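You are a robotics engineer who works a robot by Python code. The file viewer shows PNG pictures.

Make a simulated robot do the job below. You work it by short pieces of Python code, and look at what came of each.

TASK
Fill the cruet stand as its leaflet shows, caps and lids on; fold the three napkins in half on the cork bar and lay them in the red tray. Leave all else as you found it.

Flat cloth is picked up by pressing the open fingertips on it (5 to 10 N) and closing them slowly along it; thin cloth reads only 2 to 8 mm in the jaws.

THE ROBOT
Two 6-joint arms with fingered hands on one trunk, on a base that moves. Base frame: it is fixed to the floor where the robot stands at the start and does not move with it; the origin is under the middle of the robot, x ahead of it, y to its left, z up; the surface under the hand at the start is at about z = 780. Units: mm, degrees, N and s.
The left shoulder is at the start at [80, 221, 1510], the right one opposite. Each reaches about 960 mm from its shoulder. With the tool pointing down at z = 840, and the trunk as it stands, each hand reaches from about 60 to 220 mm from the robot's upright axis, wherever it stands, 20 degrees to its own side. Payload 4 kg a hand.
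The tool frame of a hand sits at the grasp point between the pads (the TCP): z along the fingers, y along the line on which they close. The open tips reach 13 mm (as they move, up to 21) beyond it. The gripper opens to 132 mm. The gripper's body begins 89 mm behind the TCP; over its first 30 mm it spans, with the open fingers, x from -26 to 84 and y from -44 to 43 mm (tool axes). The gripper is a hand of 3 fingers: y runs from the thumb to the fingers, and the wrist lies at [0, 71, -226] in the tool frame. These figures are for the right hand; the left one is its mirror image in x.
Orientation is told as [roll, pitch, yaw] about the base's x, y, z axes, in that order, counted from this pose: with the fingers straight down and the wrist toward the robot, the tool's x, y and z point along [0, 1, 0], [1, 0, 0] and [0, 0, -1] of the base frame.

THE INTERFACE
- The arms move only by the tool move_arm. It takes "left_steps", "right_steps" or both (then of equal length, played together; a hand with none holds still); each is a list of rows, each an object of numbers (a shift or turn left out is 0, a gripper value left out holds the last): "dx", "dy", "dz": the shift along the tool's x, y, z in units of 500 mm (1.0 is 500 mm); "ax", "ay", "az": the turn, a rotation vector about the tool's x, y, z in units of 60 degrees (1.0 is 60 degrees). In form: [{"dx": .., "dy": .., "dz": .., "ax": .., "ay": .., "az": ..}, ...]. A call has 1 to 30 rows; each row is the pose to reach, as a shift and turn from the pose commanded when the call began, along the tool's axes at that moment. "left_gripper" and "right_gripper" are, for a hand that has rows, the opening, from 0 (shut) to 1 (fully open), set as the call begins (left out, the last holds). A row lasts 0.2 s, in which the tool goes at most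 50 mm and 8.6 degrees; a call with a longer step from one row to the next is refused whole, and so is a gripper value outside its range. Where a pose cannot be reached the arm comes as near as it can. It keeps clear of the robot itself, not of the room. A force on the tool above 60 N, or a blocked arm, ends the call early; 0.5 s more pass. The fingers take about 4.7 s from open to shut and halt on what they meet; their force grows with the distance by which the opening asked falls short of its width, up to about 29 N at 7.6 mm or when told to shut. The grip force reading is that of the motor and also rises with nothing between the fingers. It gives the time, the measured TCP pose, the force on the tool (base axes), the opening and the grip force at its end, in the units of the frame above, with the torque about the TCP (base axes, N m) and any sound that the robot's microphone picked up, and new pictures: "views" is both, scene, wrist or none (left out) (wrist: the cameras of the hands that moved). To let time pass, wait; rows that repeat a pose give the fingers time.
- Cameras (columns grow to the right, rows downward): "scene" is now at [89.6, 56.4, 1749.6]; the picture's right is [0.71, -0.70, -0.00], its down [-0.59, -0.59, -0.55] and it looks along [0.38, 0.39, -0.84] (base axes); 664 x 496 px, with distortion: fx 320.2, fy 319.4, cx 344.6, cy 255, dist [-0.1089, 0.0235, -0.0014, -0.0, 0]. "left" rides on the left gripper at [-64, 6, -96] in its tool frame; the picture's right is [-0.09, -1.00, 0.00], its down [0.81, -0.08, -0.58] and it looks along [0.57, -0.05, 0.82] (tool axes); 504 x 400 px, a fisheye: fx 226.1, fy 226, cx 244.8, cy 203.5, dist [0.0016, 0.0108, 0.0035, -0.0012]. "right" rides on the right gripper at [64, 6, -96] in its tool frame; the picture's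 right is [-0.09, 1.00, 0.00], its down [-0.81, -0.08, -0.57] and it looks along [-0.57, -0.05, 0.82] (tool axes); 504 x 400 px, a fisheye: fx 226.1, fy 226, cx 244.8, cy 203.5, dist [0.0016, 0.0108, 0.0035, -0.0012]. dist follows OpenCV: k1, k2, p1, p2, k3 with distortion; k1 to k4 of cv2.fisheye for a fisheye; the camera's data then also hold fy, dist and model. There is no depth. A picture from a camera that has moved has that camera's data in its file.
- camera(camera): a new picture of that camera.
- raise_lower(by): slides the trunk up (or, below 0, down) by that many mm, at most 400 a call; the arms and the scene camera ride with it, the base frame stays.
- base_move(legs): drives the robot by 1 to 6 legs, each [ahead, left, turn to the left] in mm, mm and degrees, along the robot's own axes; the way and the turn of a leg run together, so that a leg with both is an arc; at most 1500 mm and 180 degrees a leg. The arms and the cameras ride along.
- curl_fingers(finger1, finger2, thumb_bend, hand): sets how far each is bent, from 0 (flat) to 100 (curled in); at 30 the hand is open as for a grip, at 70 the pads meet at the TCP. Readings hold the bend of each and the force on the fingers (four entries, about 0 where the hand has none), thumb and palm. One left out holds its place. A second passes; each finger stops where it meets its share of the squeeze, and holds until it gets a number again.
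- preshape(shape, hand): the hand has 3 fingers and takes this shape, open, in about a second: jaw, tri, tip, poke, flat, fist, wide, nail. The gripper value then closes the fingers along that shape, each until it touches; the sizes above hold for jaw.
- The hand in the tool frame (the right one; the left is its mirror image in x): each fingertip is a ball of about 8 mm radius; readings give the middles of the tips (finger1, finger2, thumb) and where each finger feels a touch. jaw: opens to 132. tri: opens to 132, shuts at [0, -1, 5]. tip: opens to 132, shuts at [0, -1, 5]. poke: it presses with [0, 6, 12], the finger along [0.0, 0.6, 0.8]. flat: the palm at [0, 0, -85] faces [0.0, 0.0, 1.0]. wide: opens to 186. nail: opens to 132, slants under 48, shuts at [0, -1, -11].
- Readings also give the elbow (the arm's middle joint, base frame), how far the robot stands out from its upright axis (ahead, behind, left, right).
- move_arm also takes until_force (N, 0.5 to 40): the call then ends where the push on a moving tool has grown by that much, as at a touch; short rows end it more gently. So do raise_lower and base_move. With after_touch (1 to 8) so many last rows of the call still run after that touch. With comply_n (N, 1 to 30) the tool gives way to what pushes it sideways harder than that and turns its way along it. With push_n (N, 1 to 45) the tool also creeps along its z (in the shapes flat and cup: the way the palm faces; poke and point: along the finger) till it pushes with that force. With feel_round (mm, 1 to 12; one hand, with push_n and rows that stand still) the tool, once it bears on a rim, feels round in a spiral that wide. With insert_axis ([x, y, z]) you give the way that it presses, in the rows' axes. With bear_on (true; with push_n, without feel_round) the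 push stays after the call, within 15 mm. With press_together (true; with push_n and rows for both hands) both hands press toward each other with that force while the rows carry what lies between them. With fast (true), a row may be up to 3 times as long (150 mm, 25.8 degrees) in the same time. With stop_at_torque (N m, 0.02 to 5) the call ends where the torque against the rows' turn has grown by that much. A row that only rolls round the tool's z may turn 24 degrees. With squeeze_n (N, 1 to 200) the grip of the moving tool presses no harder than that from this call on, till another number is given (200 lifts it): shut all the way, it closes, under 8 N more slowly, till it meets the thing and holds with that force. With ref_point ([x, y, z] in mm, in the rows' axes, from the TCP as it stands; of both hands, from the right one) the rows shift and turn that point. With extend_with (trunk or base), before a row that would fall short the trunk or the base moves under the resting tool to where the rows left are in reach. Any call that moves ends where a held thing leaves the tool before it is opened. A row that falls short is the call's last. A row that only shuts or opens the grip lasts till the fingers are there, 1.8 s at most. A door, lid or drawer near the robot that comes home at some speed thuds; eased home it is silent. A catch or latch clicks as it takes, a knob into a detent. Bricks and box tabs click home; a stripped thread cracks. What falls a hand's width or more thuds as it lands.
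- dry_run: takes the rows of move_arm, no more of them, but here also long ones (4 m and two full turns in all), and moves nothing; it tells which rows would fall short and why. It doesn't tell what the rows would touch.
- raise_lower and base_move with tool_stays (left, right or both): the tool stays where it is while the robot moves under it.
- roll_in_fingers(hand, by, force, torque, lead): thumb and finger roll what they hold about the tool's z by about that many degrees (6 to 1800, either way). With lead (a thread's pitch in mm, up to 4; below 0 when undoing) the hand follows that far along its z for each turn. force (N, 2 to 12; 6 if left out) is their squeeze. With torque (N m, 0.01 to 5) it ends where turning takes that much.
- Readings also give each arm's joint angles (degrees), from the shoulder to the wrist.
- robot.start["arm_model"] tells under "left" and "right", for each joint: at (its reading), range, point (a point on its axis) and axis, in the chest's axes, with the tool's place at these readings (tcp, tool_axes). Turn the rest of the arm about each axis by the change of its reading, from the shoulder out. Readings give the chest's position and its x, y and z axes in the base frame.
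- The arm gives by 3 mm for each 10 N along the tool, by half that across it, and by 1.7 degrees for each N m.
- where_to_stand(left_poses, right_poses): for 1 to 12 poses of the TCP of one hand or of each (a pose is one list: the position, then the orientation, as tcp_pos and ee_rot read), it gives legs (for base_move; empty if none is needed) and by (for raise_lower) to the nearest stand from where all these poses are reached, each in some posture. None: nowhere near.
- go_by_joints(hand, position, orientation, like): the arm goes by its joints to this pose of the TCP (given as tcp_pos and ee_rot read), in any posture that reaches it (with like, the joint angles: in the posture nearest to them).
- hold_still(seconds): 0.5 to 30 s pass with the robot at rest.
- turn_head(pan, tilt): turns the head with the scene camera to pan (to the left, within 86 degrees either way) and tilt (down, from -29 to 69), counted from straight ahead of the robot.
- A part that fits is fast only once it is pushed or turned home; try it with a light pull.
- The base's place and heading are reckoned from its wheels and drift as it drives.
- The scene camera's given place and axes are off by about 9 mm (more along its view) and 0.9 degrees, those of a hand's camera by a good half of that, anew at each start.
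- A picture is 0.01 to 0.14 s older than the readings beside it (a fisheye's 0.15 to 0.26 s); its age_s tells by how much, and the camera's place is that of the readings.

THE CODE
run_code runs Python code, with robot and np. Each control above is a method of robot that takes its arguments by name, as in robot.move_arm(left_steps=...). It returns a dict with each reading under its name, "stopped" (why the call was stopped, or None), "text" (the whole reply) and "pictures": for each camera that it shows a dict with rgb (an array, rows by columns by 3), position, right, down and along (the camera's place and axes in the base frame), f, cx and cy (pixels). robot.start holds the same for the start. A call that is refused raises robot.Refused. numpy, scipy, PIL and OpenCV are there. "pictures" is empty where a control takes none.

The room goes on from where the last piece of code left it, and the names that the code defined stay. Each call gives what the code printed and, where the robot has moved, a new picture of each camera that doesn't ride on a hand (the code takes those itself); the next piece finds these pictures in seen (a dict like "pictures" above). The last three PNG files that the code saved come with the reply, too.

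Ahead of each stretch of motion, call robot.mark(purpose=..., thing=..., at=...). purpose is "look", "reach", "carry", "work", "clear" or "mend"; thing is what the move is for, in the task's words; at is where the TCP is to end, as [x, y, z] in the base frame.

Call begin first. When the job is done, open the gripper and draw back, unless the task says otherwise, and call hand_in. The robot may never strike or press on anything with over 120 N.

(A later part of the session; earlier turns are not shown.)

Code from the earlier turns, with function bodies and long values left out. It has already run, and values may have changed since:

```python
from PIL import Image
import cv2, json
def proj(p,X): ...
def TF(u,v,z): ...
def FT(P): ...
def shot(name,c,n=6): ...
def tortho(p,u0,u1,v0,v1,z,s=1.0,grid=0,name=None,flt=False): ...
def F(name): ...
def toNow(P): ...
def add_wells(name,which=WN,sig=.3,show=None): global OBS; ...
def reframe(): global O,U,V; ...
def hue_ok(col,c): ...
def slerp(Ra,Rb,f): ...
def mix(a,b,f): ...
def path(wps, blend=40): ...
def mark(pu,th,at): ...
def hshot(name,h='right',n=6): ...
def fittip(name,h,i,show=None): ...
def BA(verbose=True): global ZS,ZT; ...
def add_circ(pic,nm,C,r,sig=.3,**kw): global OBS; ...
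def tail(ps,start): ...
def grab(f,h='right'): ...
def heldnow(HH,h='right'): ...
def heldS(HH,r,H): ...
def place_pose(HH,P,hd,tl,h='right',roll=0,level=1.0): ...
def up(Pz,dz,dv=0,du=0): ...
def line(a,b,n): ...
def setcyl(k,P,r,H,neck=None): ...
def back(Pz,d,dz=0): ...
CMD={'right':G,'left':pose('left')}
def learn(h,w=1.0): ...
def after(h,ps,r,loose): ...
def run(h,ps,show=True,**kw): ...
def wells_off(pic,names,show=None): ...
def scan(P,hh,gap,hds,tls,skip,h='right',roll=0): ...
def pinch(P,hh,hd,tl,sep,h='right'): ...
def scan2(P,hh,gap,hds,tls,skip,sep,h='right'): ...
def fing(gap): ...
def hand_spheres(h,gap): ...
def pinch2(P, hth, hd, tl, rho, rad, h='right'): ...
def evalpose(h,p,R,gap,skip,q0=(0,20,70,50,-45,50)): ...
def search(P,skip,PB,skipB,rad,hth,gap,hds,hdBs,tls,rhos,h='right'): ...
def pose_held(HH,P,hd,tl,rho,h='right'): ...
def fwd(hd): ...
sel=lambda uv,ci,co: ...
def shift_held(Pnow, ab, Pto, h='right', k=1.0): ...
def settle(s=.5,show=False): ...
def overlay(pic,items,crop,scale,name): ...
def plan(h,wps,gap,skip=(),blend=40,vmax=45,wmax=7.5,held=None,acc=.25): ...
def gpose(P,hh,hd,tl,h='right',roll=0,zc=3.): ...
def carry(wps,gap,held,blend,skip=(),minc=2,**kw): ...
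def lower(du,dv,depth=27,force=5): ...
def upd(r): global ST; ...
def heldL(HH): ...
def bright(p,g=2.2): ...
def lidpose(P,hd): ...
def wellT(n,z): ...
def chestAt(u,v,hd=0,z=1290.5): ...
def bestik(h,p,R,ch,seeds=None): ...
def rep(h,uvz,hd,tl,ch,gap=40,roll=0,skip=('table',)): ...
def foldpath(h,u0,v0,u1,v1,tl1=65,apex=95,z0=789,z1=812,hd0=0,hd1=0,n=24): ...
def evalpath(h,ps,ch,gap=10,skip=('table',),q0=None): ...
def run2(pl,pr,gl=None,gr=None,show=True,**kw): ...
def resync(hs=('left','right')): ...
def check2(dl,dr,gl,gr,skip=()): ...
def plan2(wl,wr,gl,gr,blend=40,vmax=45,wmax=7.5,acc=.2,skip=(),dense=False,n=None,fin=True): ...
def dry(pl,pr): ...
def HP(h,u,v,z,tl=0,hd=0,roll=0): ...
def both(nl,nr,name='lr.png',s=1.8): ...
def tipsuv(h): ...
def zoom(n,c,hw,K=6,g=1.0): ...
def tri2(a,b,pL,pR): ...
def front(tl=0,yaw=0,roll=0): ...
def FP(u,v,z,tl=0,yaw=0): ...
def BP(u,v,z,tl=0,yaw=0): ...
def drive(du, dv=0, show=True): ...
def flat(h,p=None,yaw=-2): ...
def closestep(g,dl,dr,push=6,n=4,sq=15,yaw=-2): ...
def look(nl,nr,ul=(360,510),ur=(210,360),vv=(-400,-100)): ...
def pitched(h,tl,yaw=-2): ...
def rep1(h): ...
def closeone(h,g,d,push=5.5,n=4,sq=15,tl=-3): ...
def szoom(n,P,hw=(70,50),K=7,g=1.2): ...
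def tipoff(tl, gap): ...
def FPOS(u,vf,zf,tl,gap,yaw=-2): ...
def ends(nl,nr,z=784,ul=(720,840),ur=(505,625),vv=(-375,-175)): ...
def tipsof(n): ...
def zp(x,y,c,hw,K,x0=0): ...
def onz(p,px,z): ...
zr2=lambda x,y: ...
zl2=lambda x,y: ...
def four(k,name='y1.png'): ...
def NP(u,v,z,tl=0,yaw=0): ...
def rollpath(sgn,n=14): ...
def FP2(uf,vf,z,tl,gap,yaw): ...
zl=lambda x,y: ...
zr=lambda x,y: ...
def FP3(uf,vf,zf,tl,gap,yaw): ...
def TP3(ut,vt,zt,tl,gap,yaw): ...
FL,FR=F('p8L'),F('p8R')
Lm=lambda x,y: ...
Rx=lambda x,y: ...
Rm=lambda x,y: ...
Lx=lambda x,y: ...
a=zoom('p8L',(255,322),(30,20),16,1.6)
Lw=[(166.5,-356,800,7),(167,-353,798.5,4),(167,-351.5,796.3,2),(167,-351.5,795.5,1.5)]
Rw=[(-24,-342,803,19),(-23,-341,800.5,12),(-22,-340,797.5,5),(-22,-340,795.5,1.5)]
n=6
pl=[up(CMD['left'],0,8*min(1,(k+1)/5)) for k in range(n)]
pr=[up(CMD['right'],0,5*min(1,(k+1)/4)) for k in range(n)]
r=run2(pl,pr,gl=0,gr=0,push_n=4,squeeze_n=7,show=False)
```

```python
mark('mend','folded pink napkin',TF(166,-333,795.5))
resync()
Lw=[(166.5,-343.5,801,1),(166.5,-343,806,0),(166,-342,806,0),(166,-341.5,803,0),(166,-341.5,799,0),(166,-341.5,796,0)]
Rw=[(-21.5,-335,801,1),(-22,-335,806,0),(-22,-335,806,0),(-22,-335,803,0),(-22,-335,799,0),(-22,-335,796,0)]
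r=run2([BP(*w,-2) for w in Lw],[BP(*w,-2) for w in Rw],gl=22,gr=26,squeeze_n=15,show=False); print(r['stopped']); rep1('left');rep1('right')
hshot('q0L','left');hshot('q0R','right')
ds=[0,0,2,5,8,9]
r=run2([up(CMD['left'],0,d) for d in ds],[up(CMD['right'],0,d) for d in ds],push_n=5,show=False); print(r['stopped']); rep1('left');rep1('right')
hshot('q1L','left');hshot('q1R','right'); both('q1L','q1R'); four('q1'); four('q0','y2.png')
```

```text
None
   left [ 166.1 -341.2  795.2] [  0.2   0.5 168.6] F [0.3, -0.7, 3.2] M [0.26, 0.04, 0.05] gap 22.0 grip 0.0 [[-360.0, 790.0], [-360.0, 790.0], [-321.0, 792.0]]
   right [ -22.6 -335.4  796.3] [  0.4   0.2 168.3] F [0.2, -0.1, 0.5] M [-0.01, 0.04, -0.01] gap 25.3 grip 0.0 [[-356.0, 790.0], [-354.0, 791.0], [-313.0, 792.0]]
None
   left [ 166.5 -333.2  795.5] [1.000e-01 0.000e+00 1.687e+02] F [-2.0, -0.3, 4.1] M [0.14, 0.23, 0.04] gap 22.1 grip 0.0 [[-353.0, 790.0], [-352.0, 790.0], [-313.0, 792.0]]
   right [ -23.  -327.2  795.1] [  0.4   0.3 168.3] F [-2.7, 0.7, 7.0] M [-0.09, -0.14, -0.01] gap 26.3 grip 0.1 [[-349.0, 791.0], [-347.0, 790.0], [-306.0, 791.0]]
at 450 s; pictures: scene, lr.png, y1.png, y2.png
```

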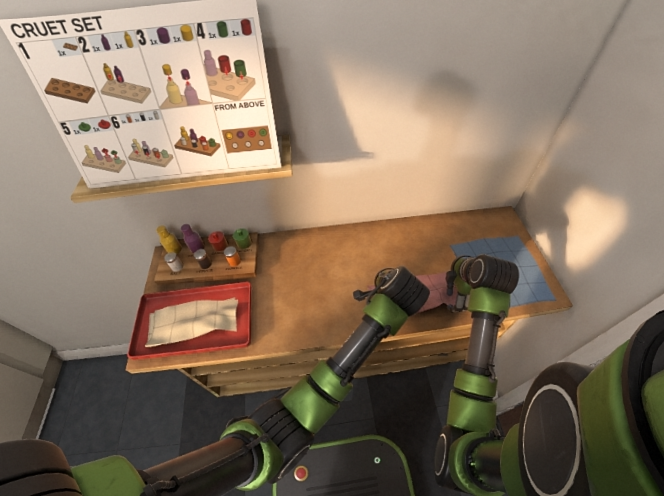

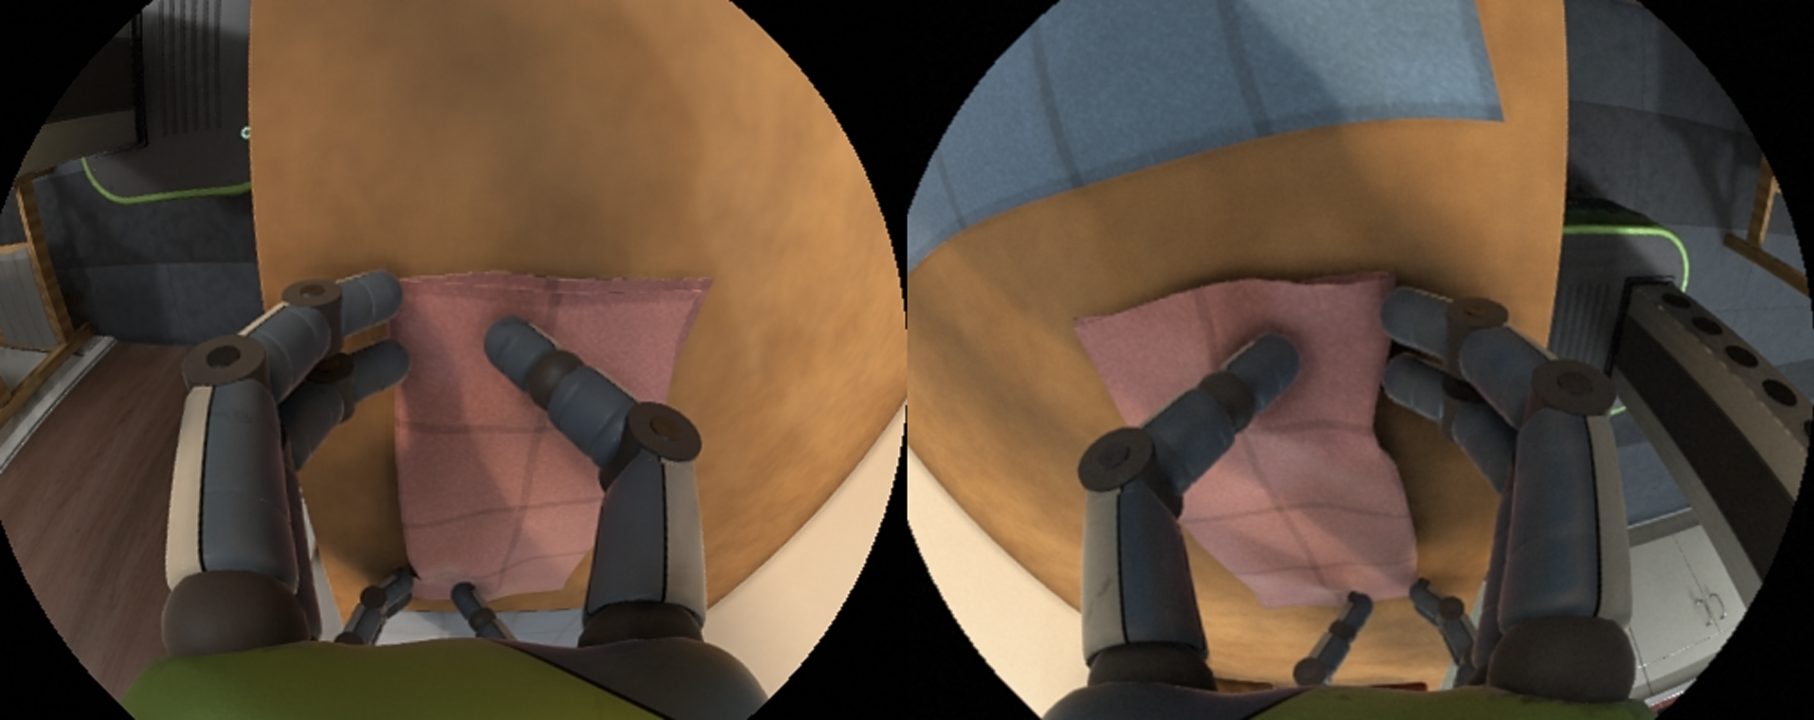

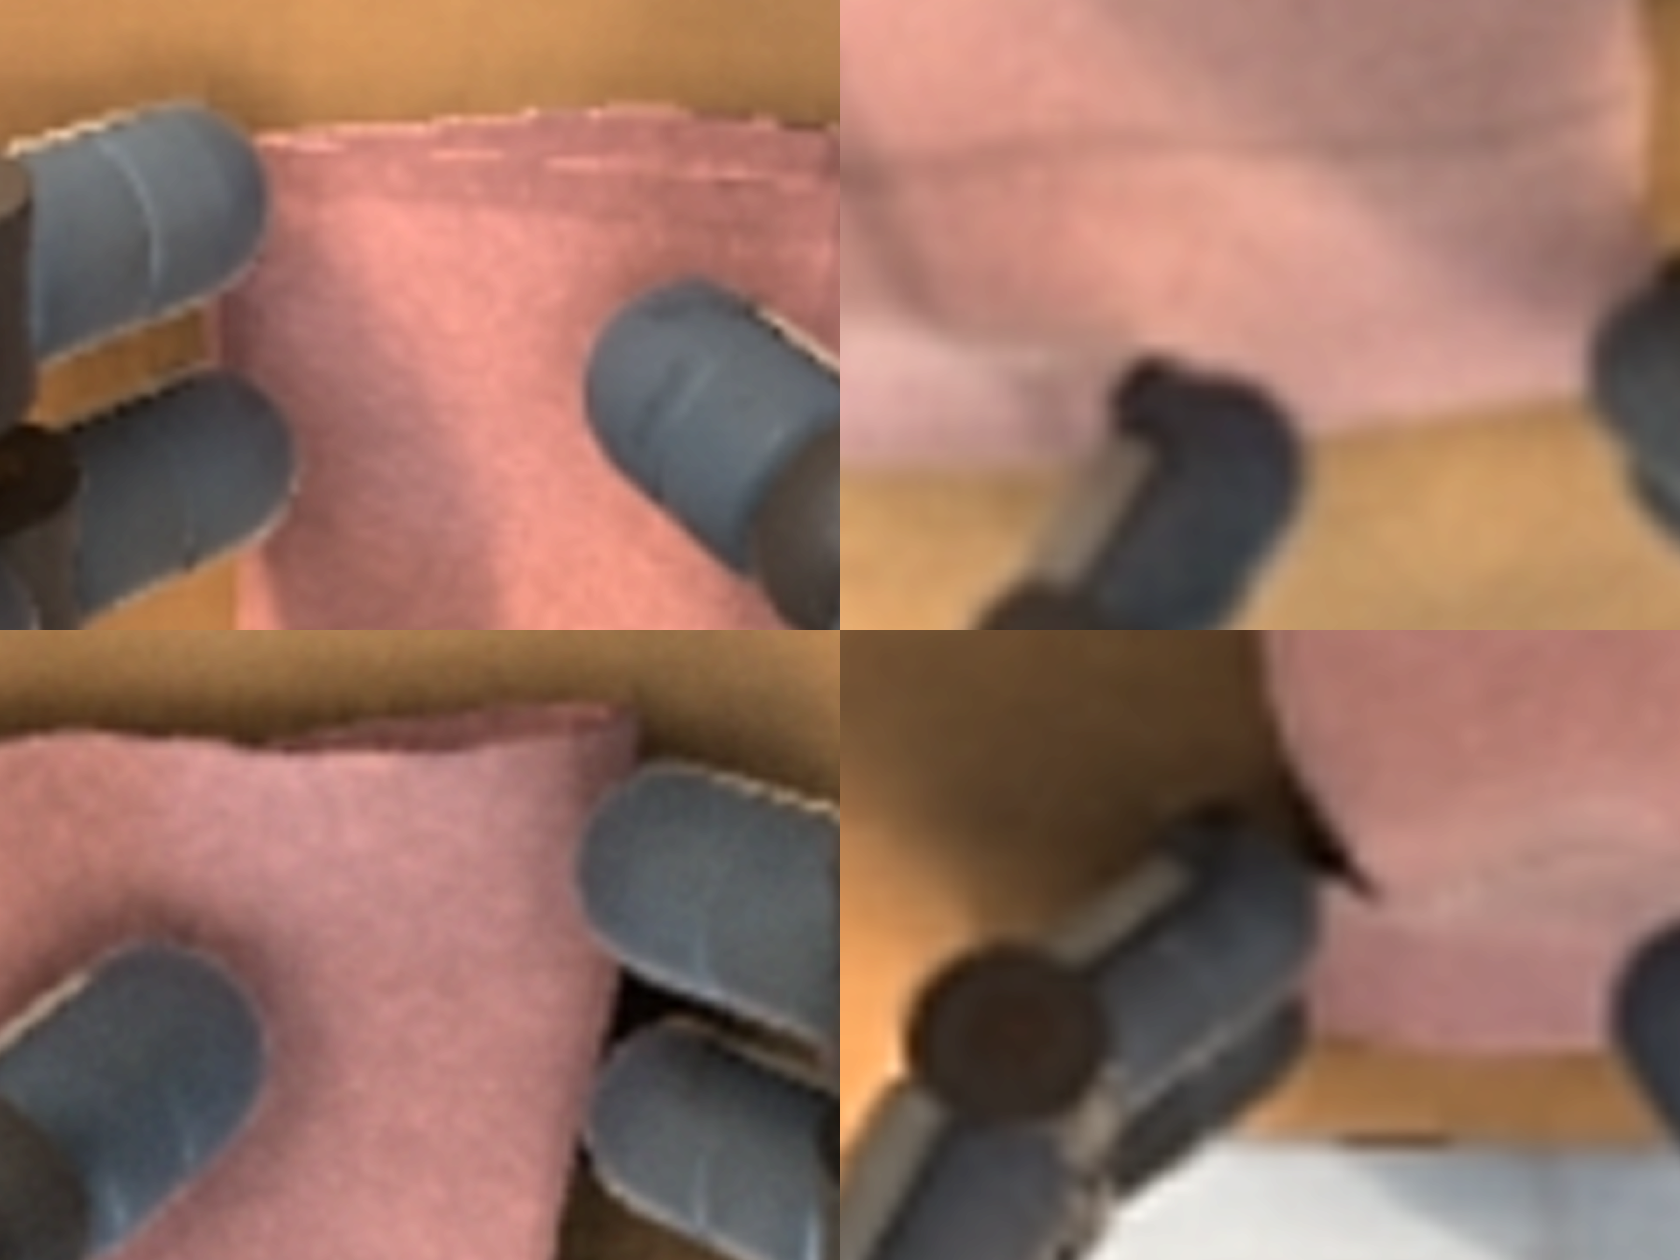

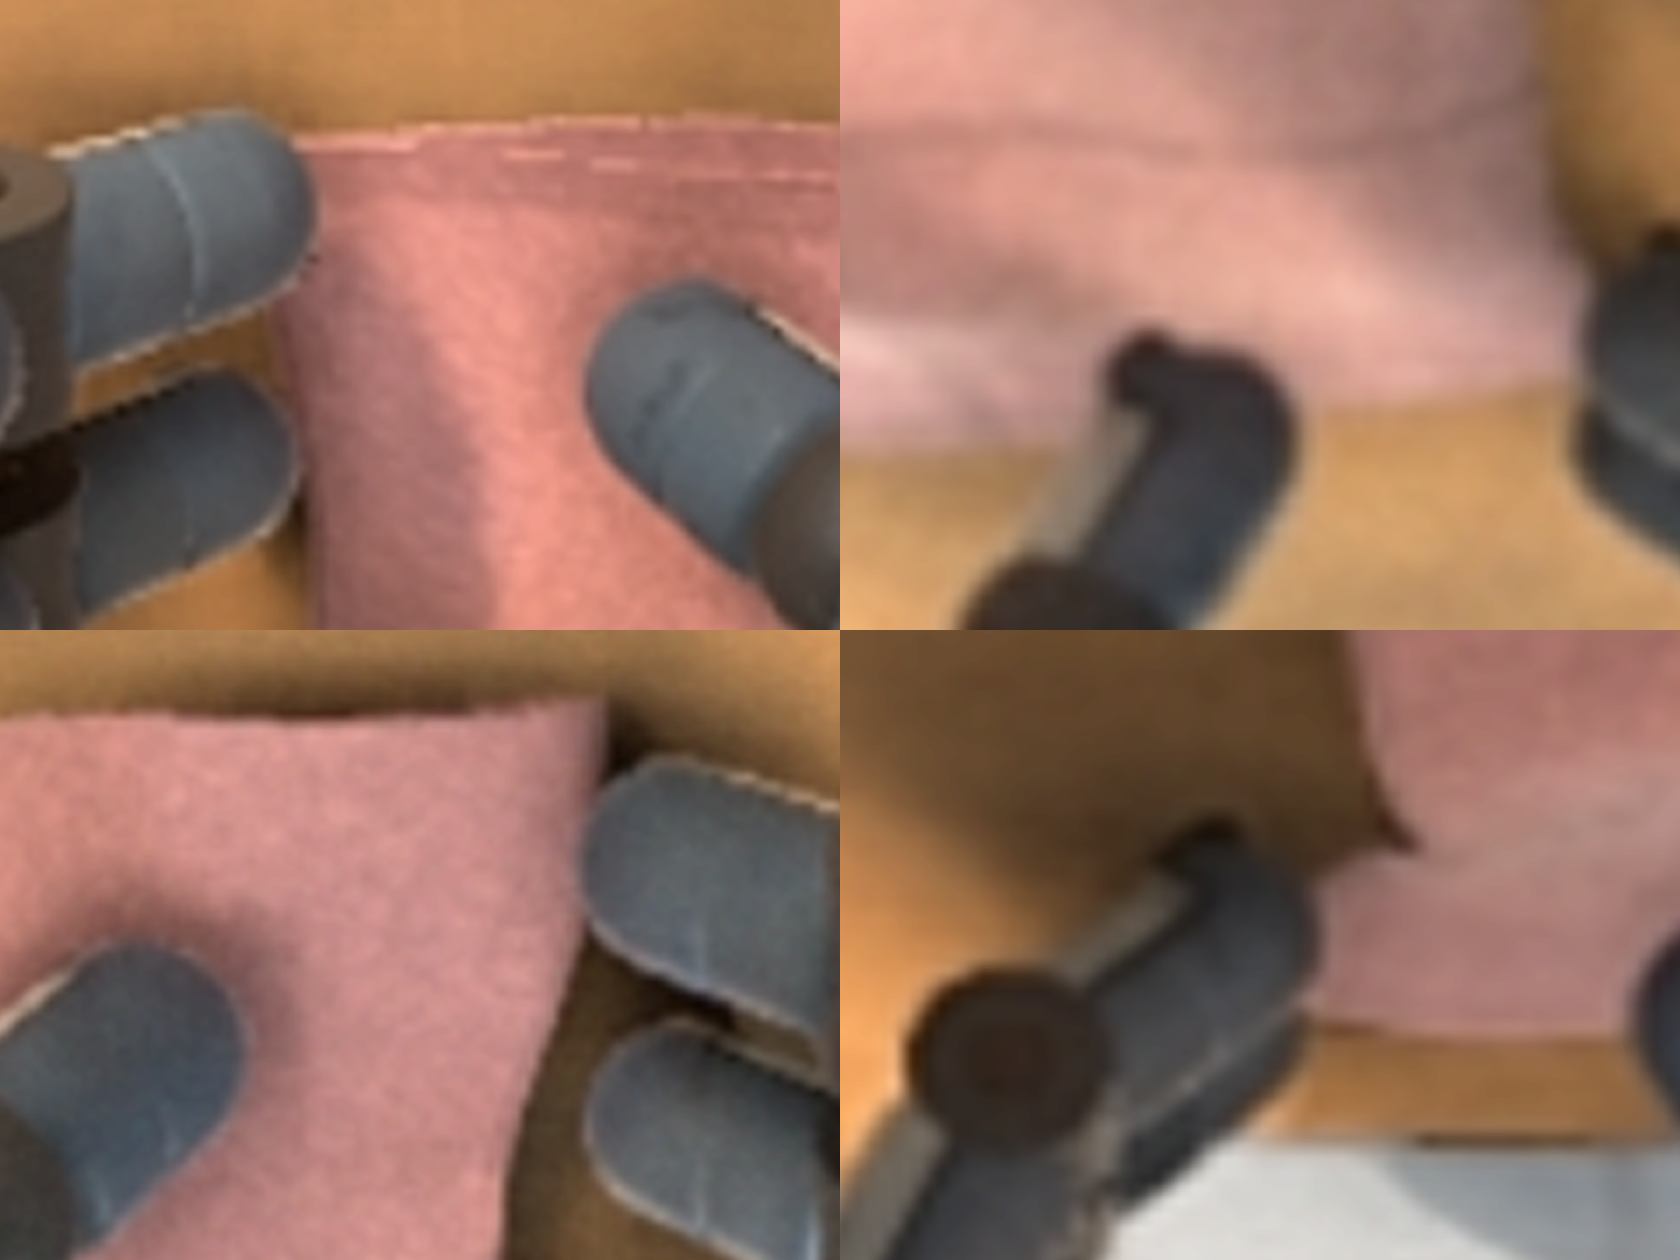

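```python
ims=[]
for k in('p8','q0','q1'):
    ims.append(tortho(F(k+'R'),-65,45,-365,-210,783,5,25))
Image.fromarray(np.clip(np.hstack(ims)*1.6,0,255).astype(np.uint8)).save('y3.png')
FL=F('q1L'); im=zoom('q1L',(240,322),(30,20),20,1.7).copy()
for u in(-45,-11):
    for z,c in((780,(255,255,0)),(785,(0,255,0)),(790,(0,255,255)),(795,(0,0,255))):
        for v in(-340,-330,-320):
            p=proj(FL,TF(u,v,z)[None])[0]; cv2.circle(im,(int((p[0]-210)*20),int((p[1]-302)*20)),5 if u==-45 else 9,c,2)
Image.fromarray(im).save('y4.png')
```

```text
at 450 s; pictures: y3.png, y4.png
```

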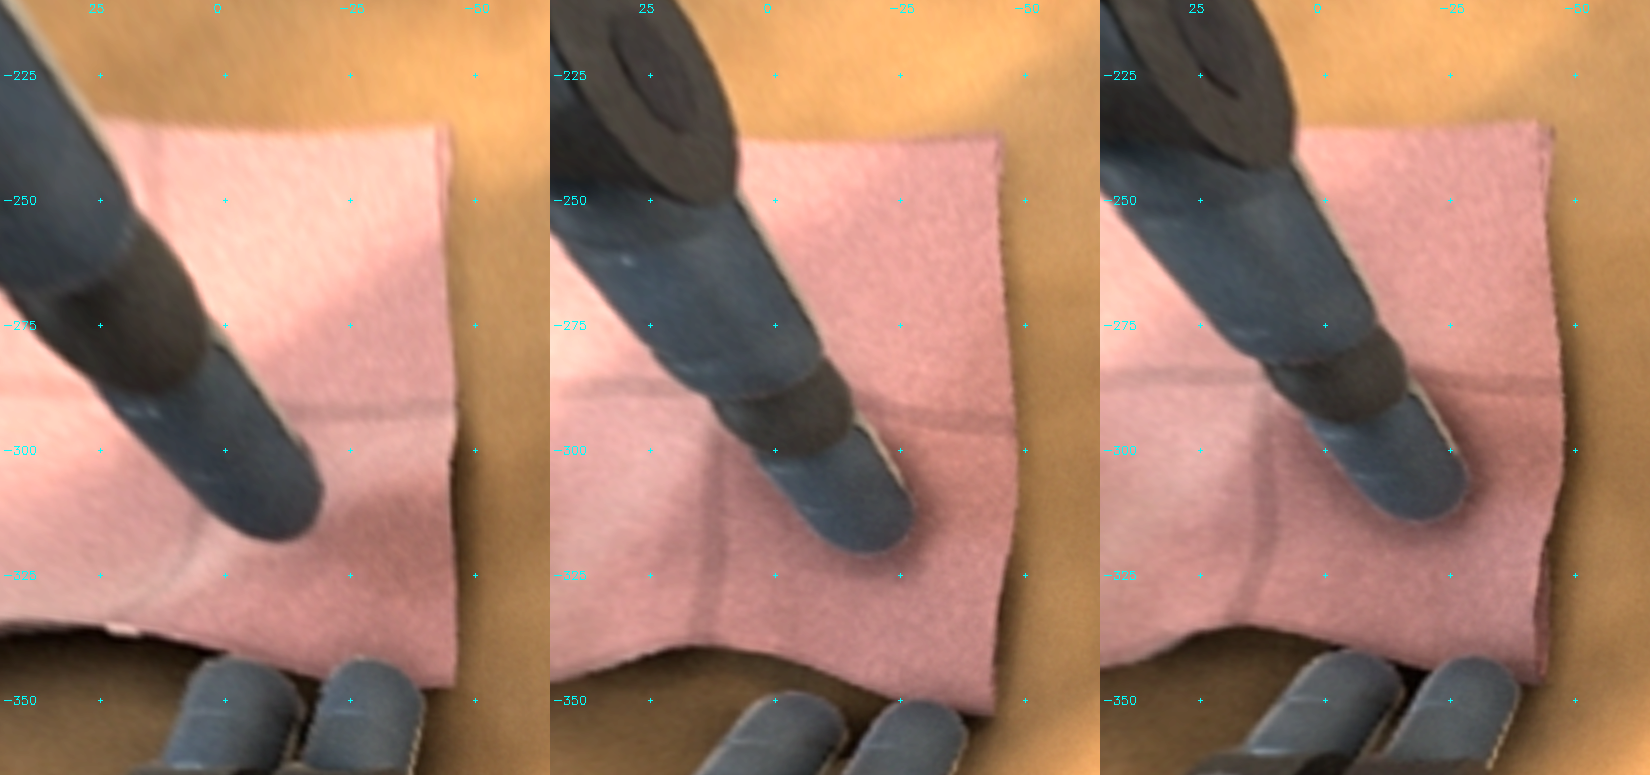

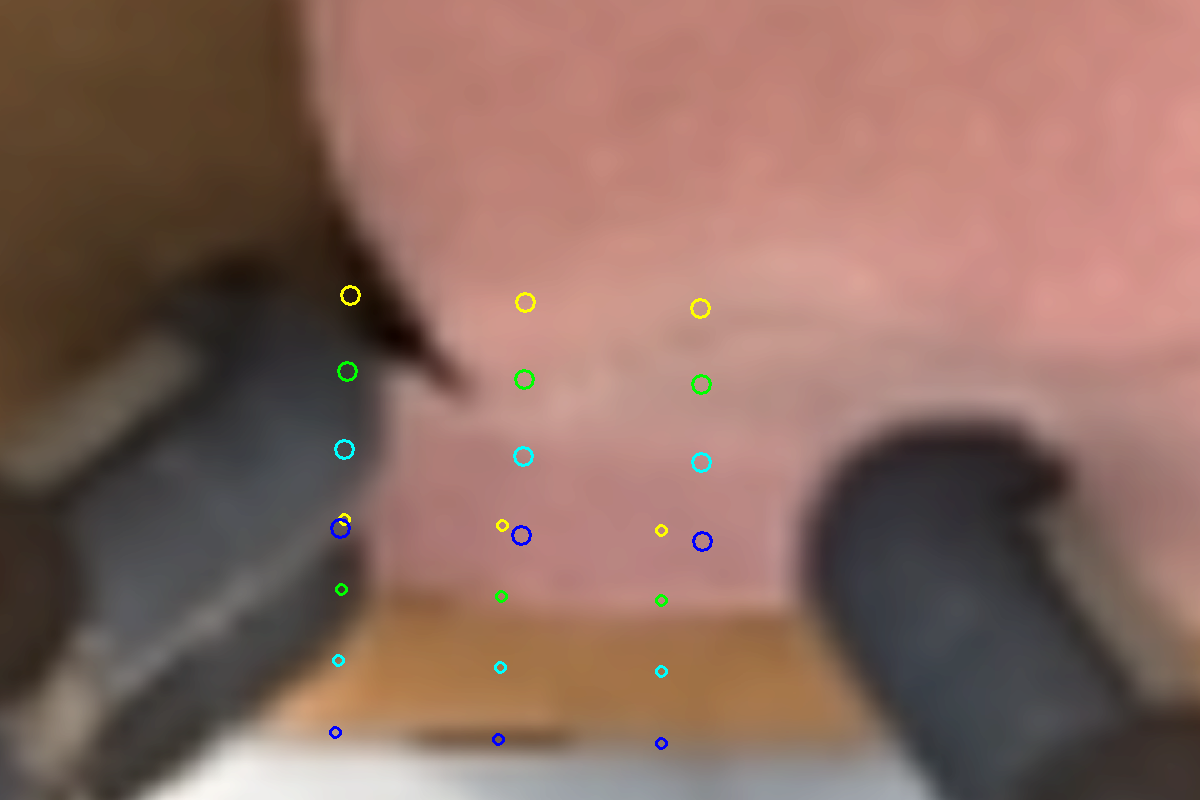

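```python
mark('mend','folded pink napkin',TF(166,-402,795))
resync()
Lw=[(166,-334,800,-2),(166,-339,802,-4),(166,-344,800,-4.5),(166,-345,796,-4.5)]
Rw=[(-23,-328,800,-2),(-23,-333,802,-3),(-23,-338,800,-3.5),(-23,-339,796,-3.5)]
end=[BP(166,-402,796,-4.5,-2),BP(166,-400,790,24,-2)],[BP(-23,-404,796,-3.5,-2),BP(-23,-400,790,24,-2)]
check2([BP(*Lw[-1],-2)]+end[0],[BP(*Rw[-1],-2)]+end[1],22,26,('table',))
r=run2([BP(*w,-2) for w in Lw],[BP(*w,-2) for w in Rw],show=False); print(r['stopped']); rep1('left');rep1('right')
ds=[0,0,3,8,15,22,27,30]
r=run2([up(CMD['left'],0,-d) for d in ds],[up(CMD['right'],0,-d*1.15) for d in ds],push_n=5,show=False); print(r['stopped']); rep1('left');rep1('right')
hshot('q2L','left');hshot('q2R','right')
def lr2(k,vv=(-430,-215),z=782,ul=(110,215),ur=(-65,40)):
    Image.fromarray(np.clip(np.hstack([tortho(F(k+'L'),*ul,*vv,z,4.5,25),tortho(F(k+'R'),*ur,*vv,z,4.5,25)])*1.5,0,255).astype(np.uint8)).save('o1.png')
lr2('q2')
```

```text
left 20 rows; ik err 0.0 clear [('trN', 226), ('trR', 226), ('shelf', 269), ('wall', 285)] q end [-68.0, 7.0, 97.0, -58.0, -76.0, -114.0] min|j6| 76.0 margin 27 max dq 2.7
right 20 rows; ik err 0.0 clear [('side', 262), ('wall', 279), ('shelf', 401), ('leaf', 429)] q end [41.0, -26.0, 127.0, 45.0, -54.0, 129.0] min|j6| 54.0 margin 12 max dq 3.8
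 arm gap 50.2
None
   left [ 166.2 -343.2  796.6] [  0.   -4.  168.3] F [3.0, 0.4, 5.2] M [0.16, -0.08, 0.04] gap 22.4 grip 0.0 [[-362.0, 792.0], [-362.0, 792.0], [-323.0, 791.0]]
   right [ -22.6 -336.4  796.7] [ -0.2  -3.3 168.4] F [2.3, -0.9, 5.4] M [0.07, -0.09, 0.02] gap 27.2 grip 0.1 [[-358.0, 793.0], [-357.0, 794.0], [-315.0, 791.0]]
None
   left [ 165.7 -373.4  796.5] [  0.   -4.2 168.2] F [2.3, -1.1, 1.4] M [0.09, 0.03, 0.0] gap 20.2 grip 0.1 [[-392.0, 792.0], [-392.0, 792.0], [-356.0, 791.0]]
   right [ -22.6 -371.7  797.2] [ -0.2  -3.6 168.3] F [2.1, -1.4, 3.1] M [0.07, 0.01, 0.01] gap 26.9 grip 0.2 [[-394.0, 794.0], [-392.0, 794.0], [-350.0, 791.0]]
at 454 s; pictures: scene, o1.png
```

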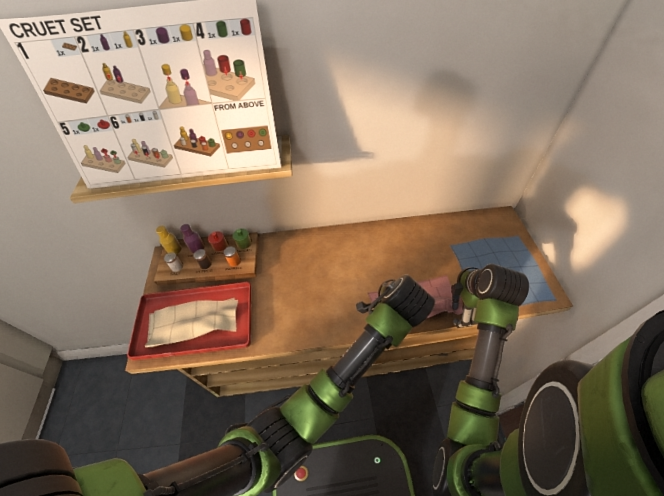

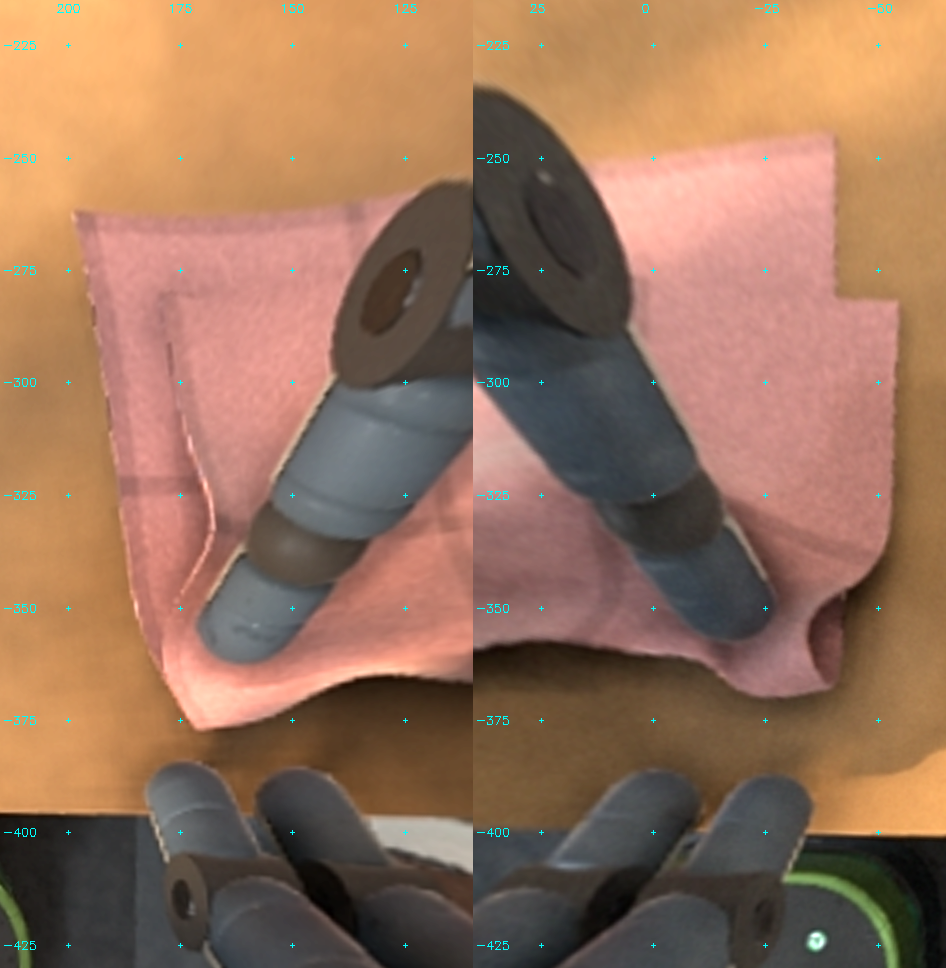

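```python
both('q2L','q2R'); four('q2'); shot('q2S','scene',4)
```

```text
at 454 s; pictures: lr.png, y1.png
```

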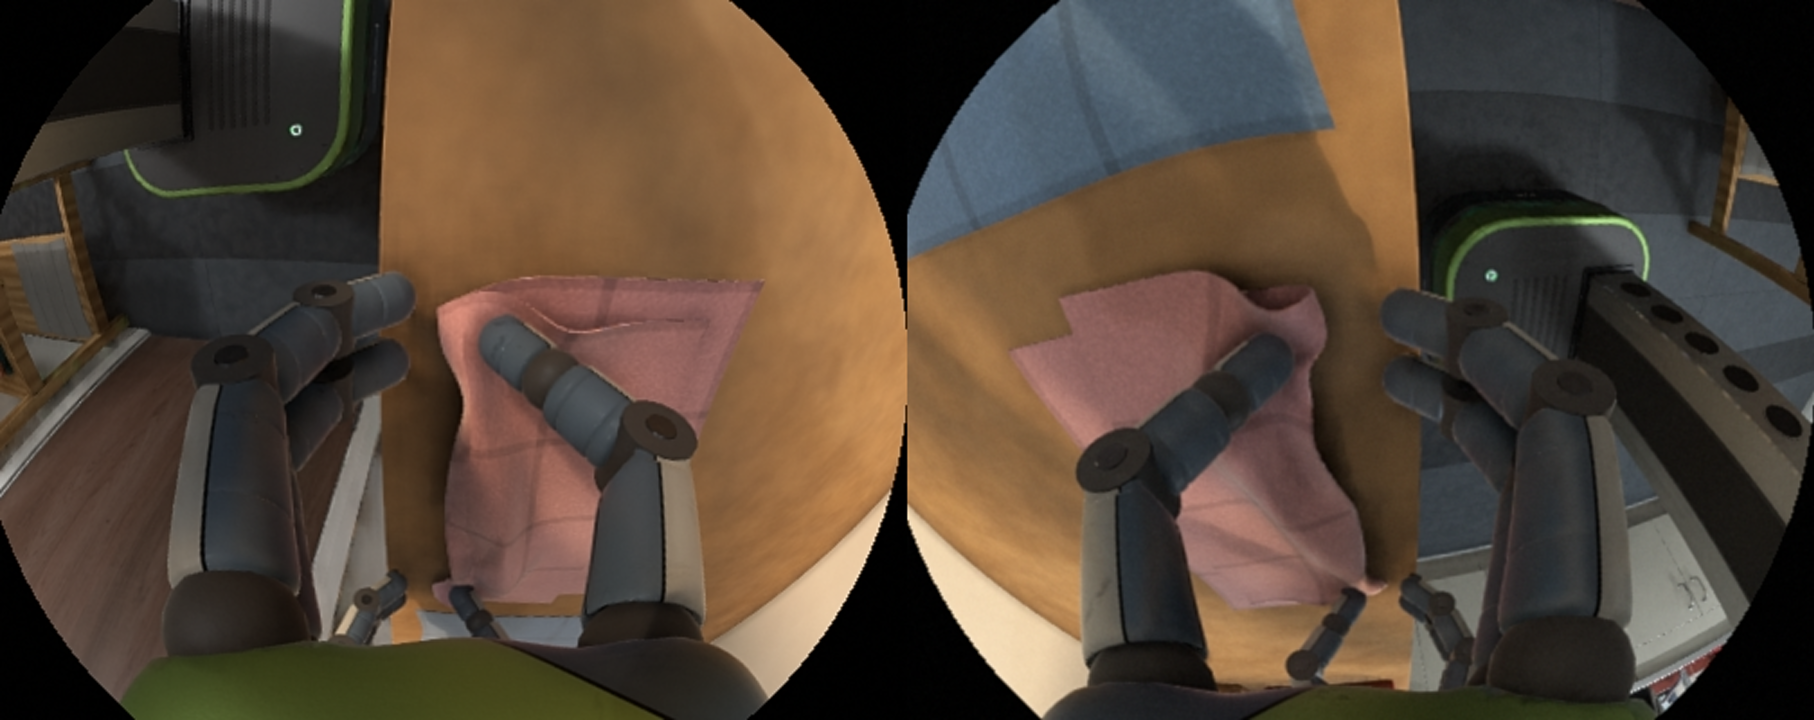

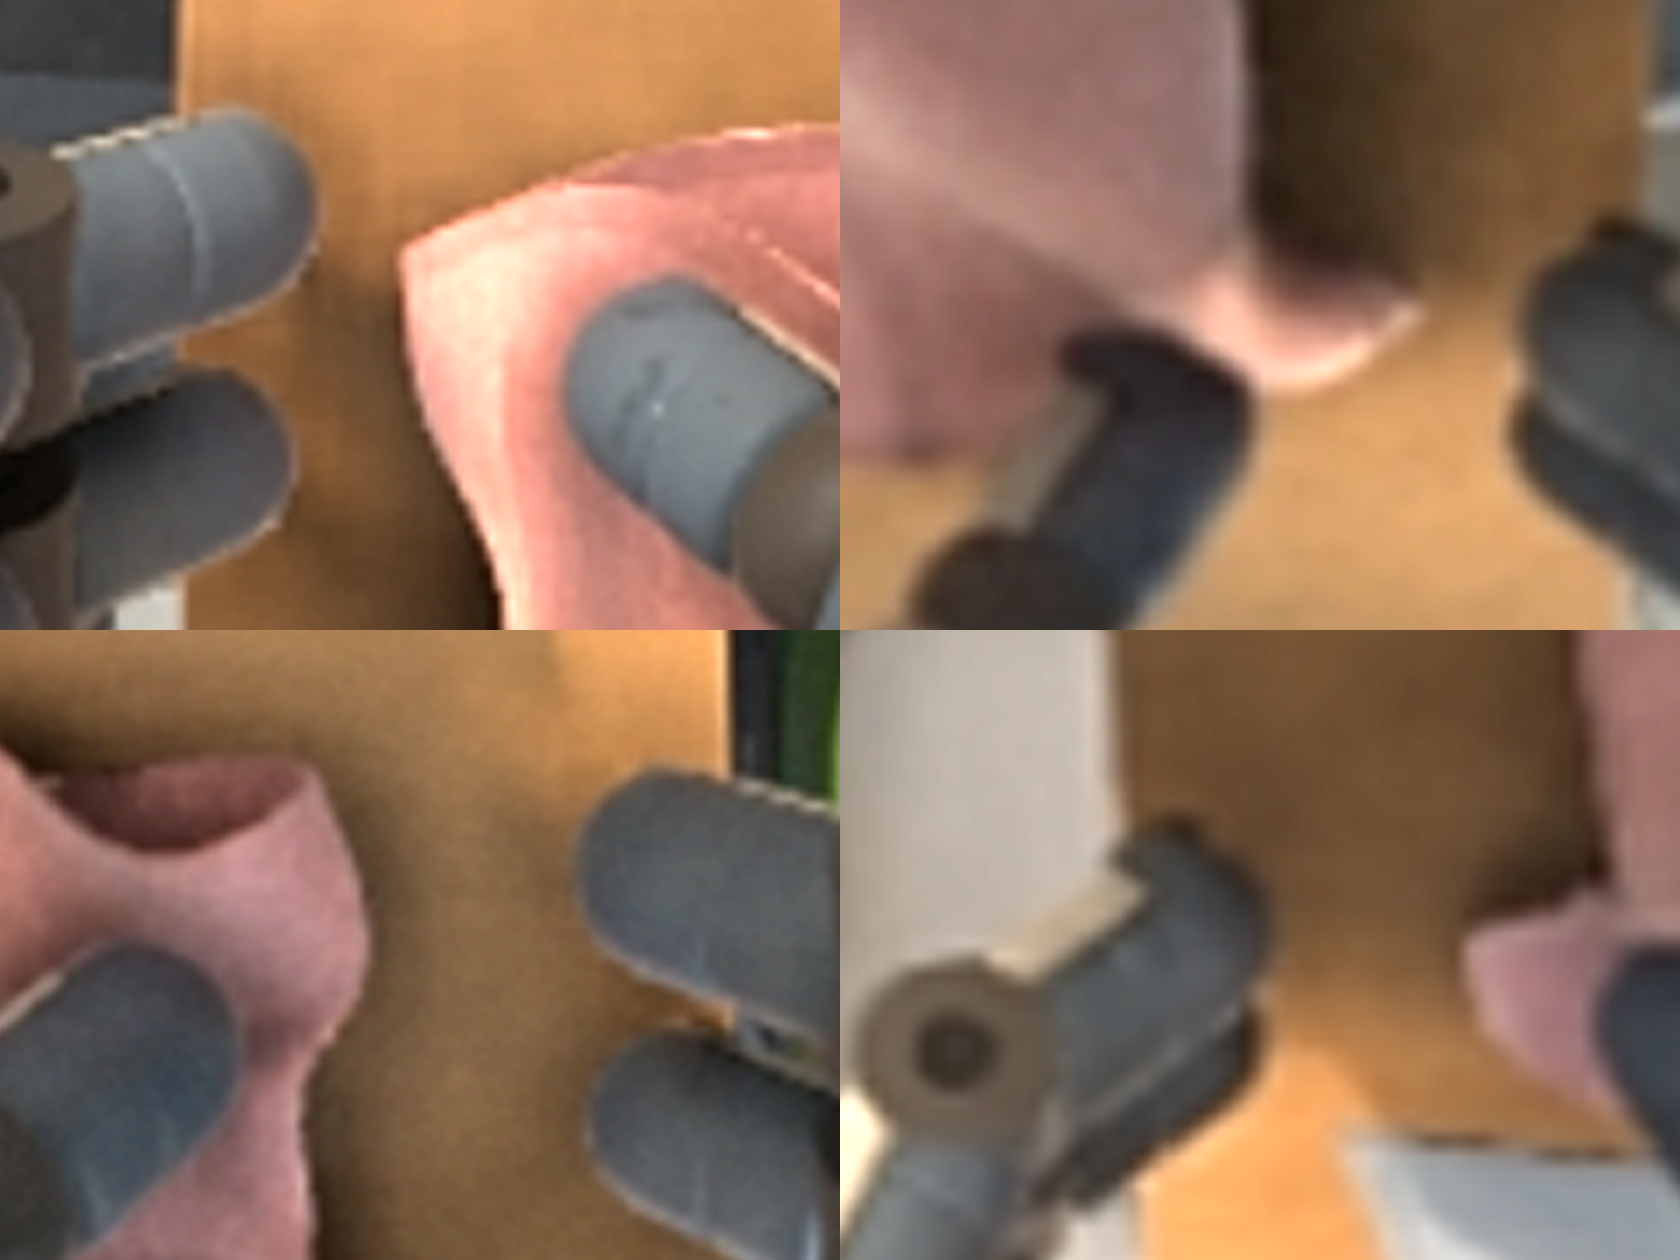

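```python
mark('mend','folded pink napkin',TF(168,-345,796))
fs=[.1,.25,.45,.65,.82,.94,1,1]
r=run2([up(CMD['left'],0,27*f,3*f) for f in fs],[up(CMD['right'],0,37*f,0) for f in fs],push_n=5,show=False); print(r['stopped']); rep1('left');rep1('right')
hshot('q3L','left');hshot('q3R','right'); lr2('q3',vv=(-410,-205)); both('q3L','q3R'); four('q3')
```

```text
None
   left [ 168.6 -349.7  796.6] [  0.   -4.2 168.1] F [-5.7, 0.1, 8.8] M [0.07, -0.03, 0.0] gap 20.4 grip 0.1 [[-369.0, 793.0], [-369.0, 792.0], [-331.0, 791.0]]
   right [ -22.5 -337.2  797.1] [ -0.3  -3.5 168.3] F [-2.7, 0.7, 6.7] M [-0.04, -0.14, -0.02] gap 26.6 grip 0.1 [[-359.0, 794.0], [-357.0, 794.0], [-314.0, 792.0]]
at 456 s; pictures: scene, o1.png, lr.png, y1.png
```

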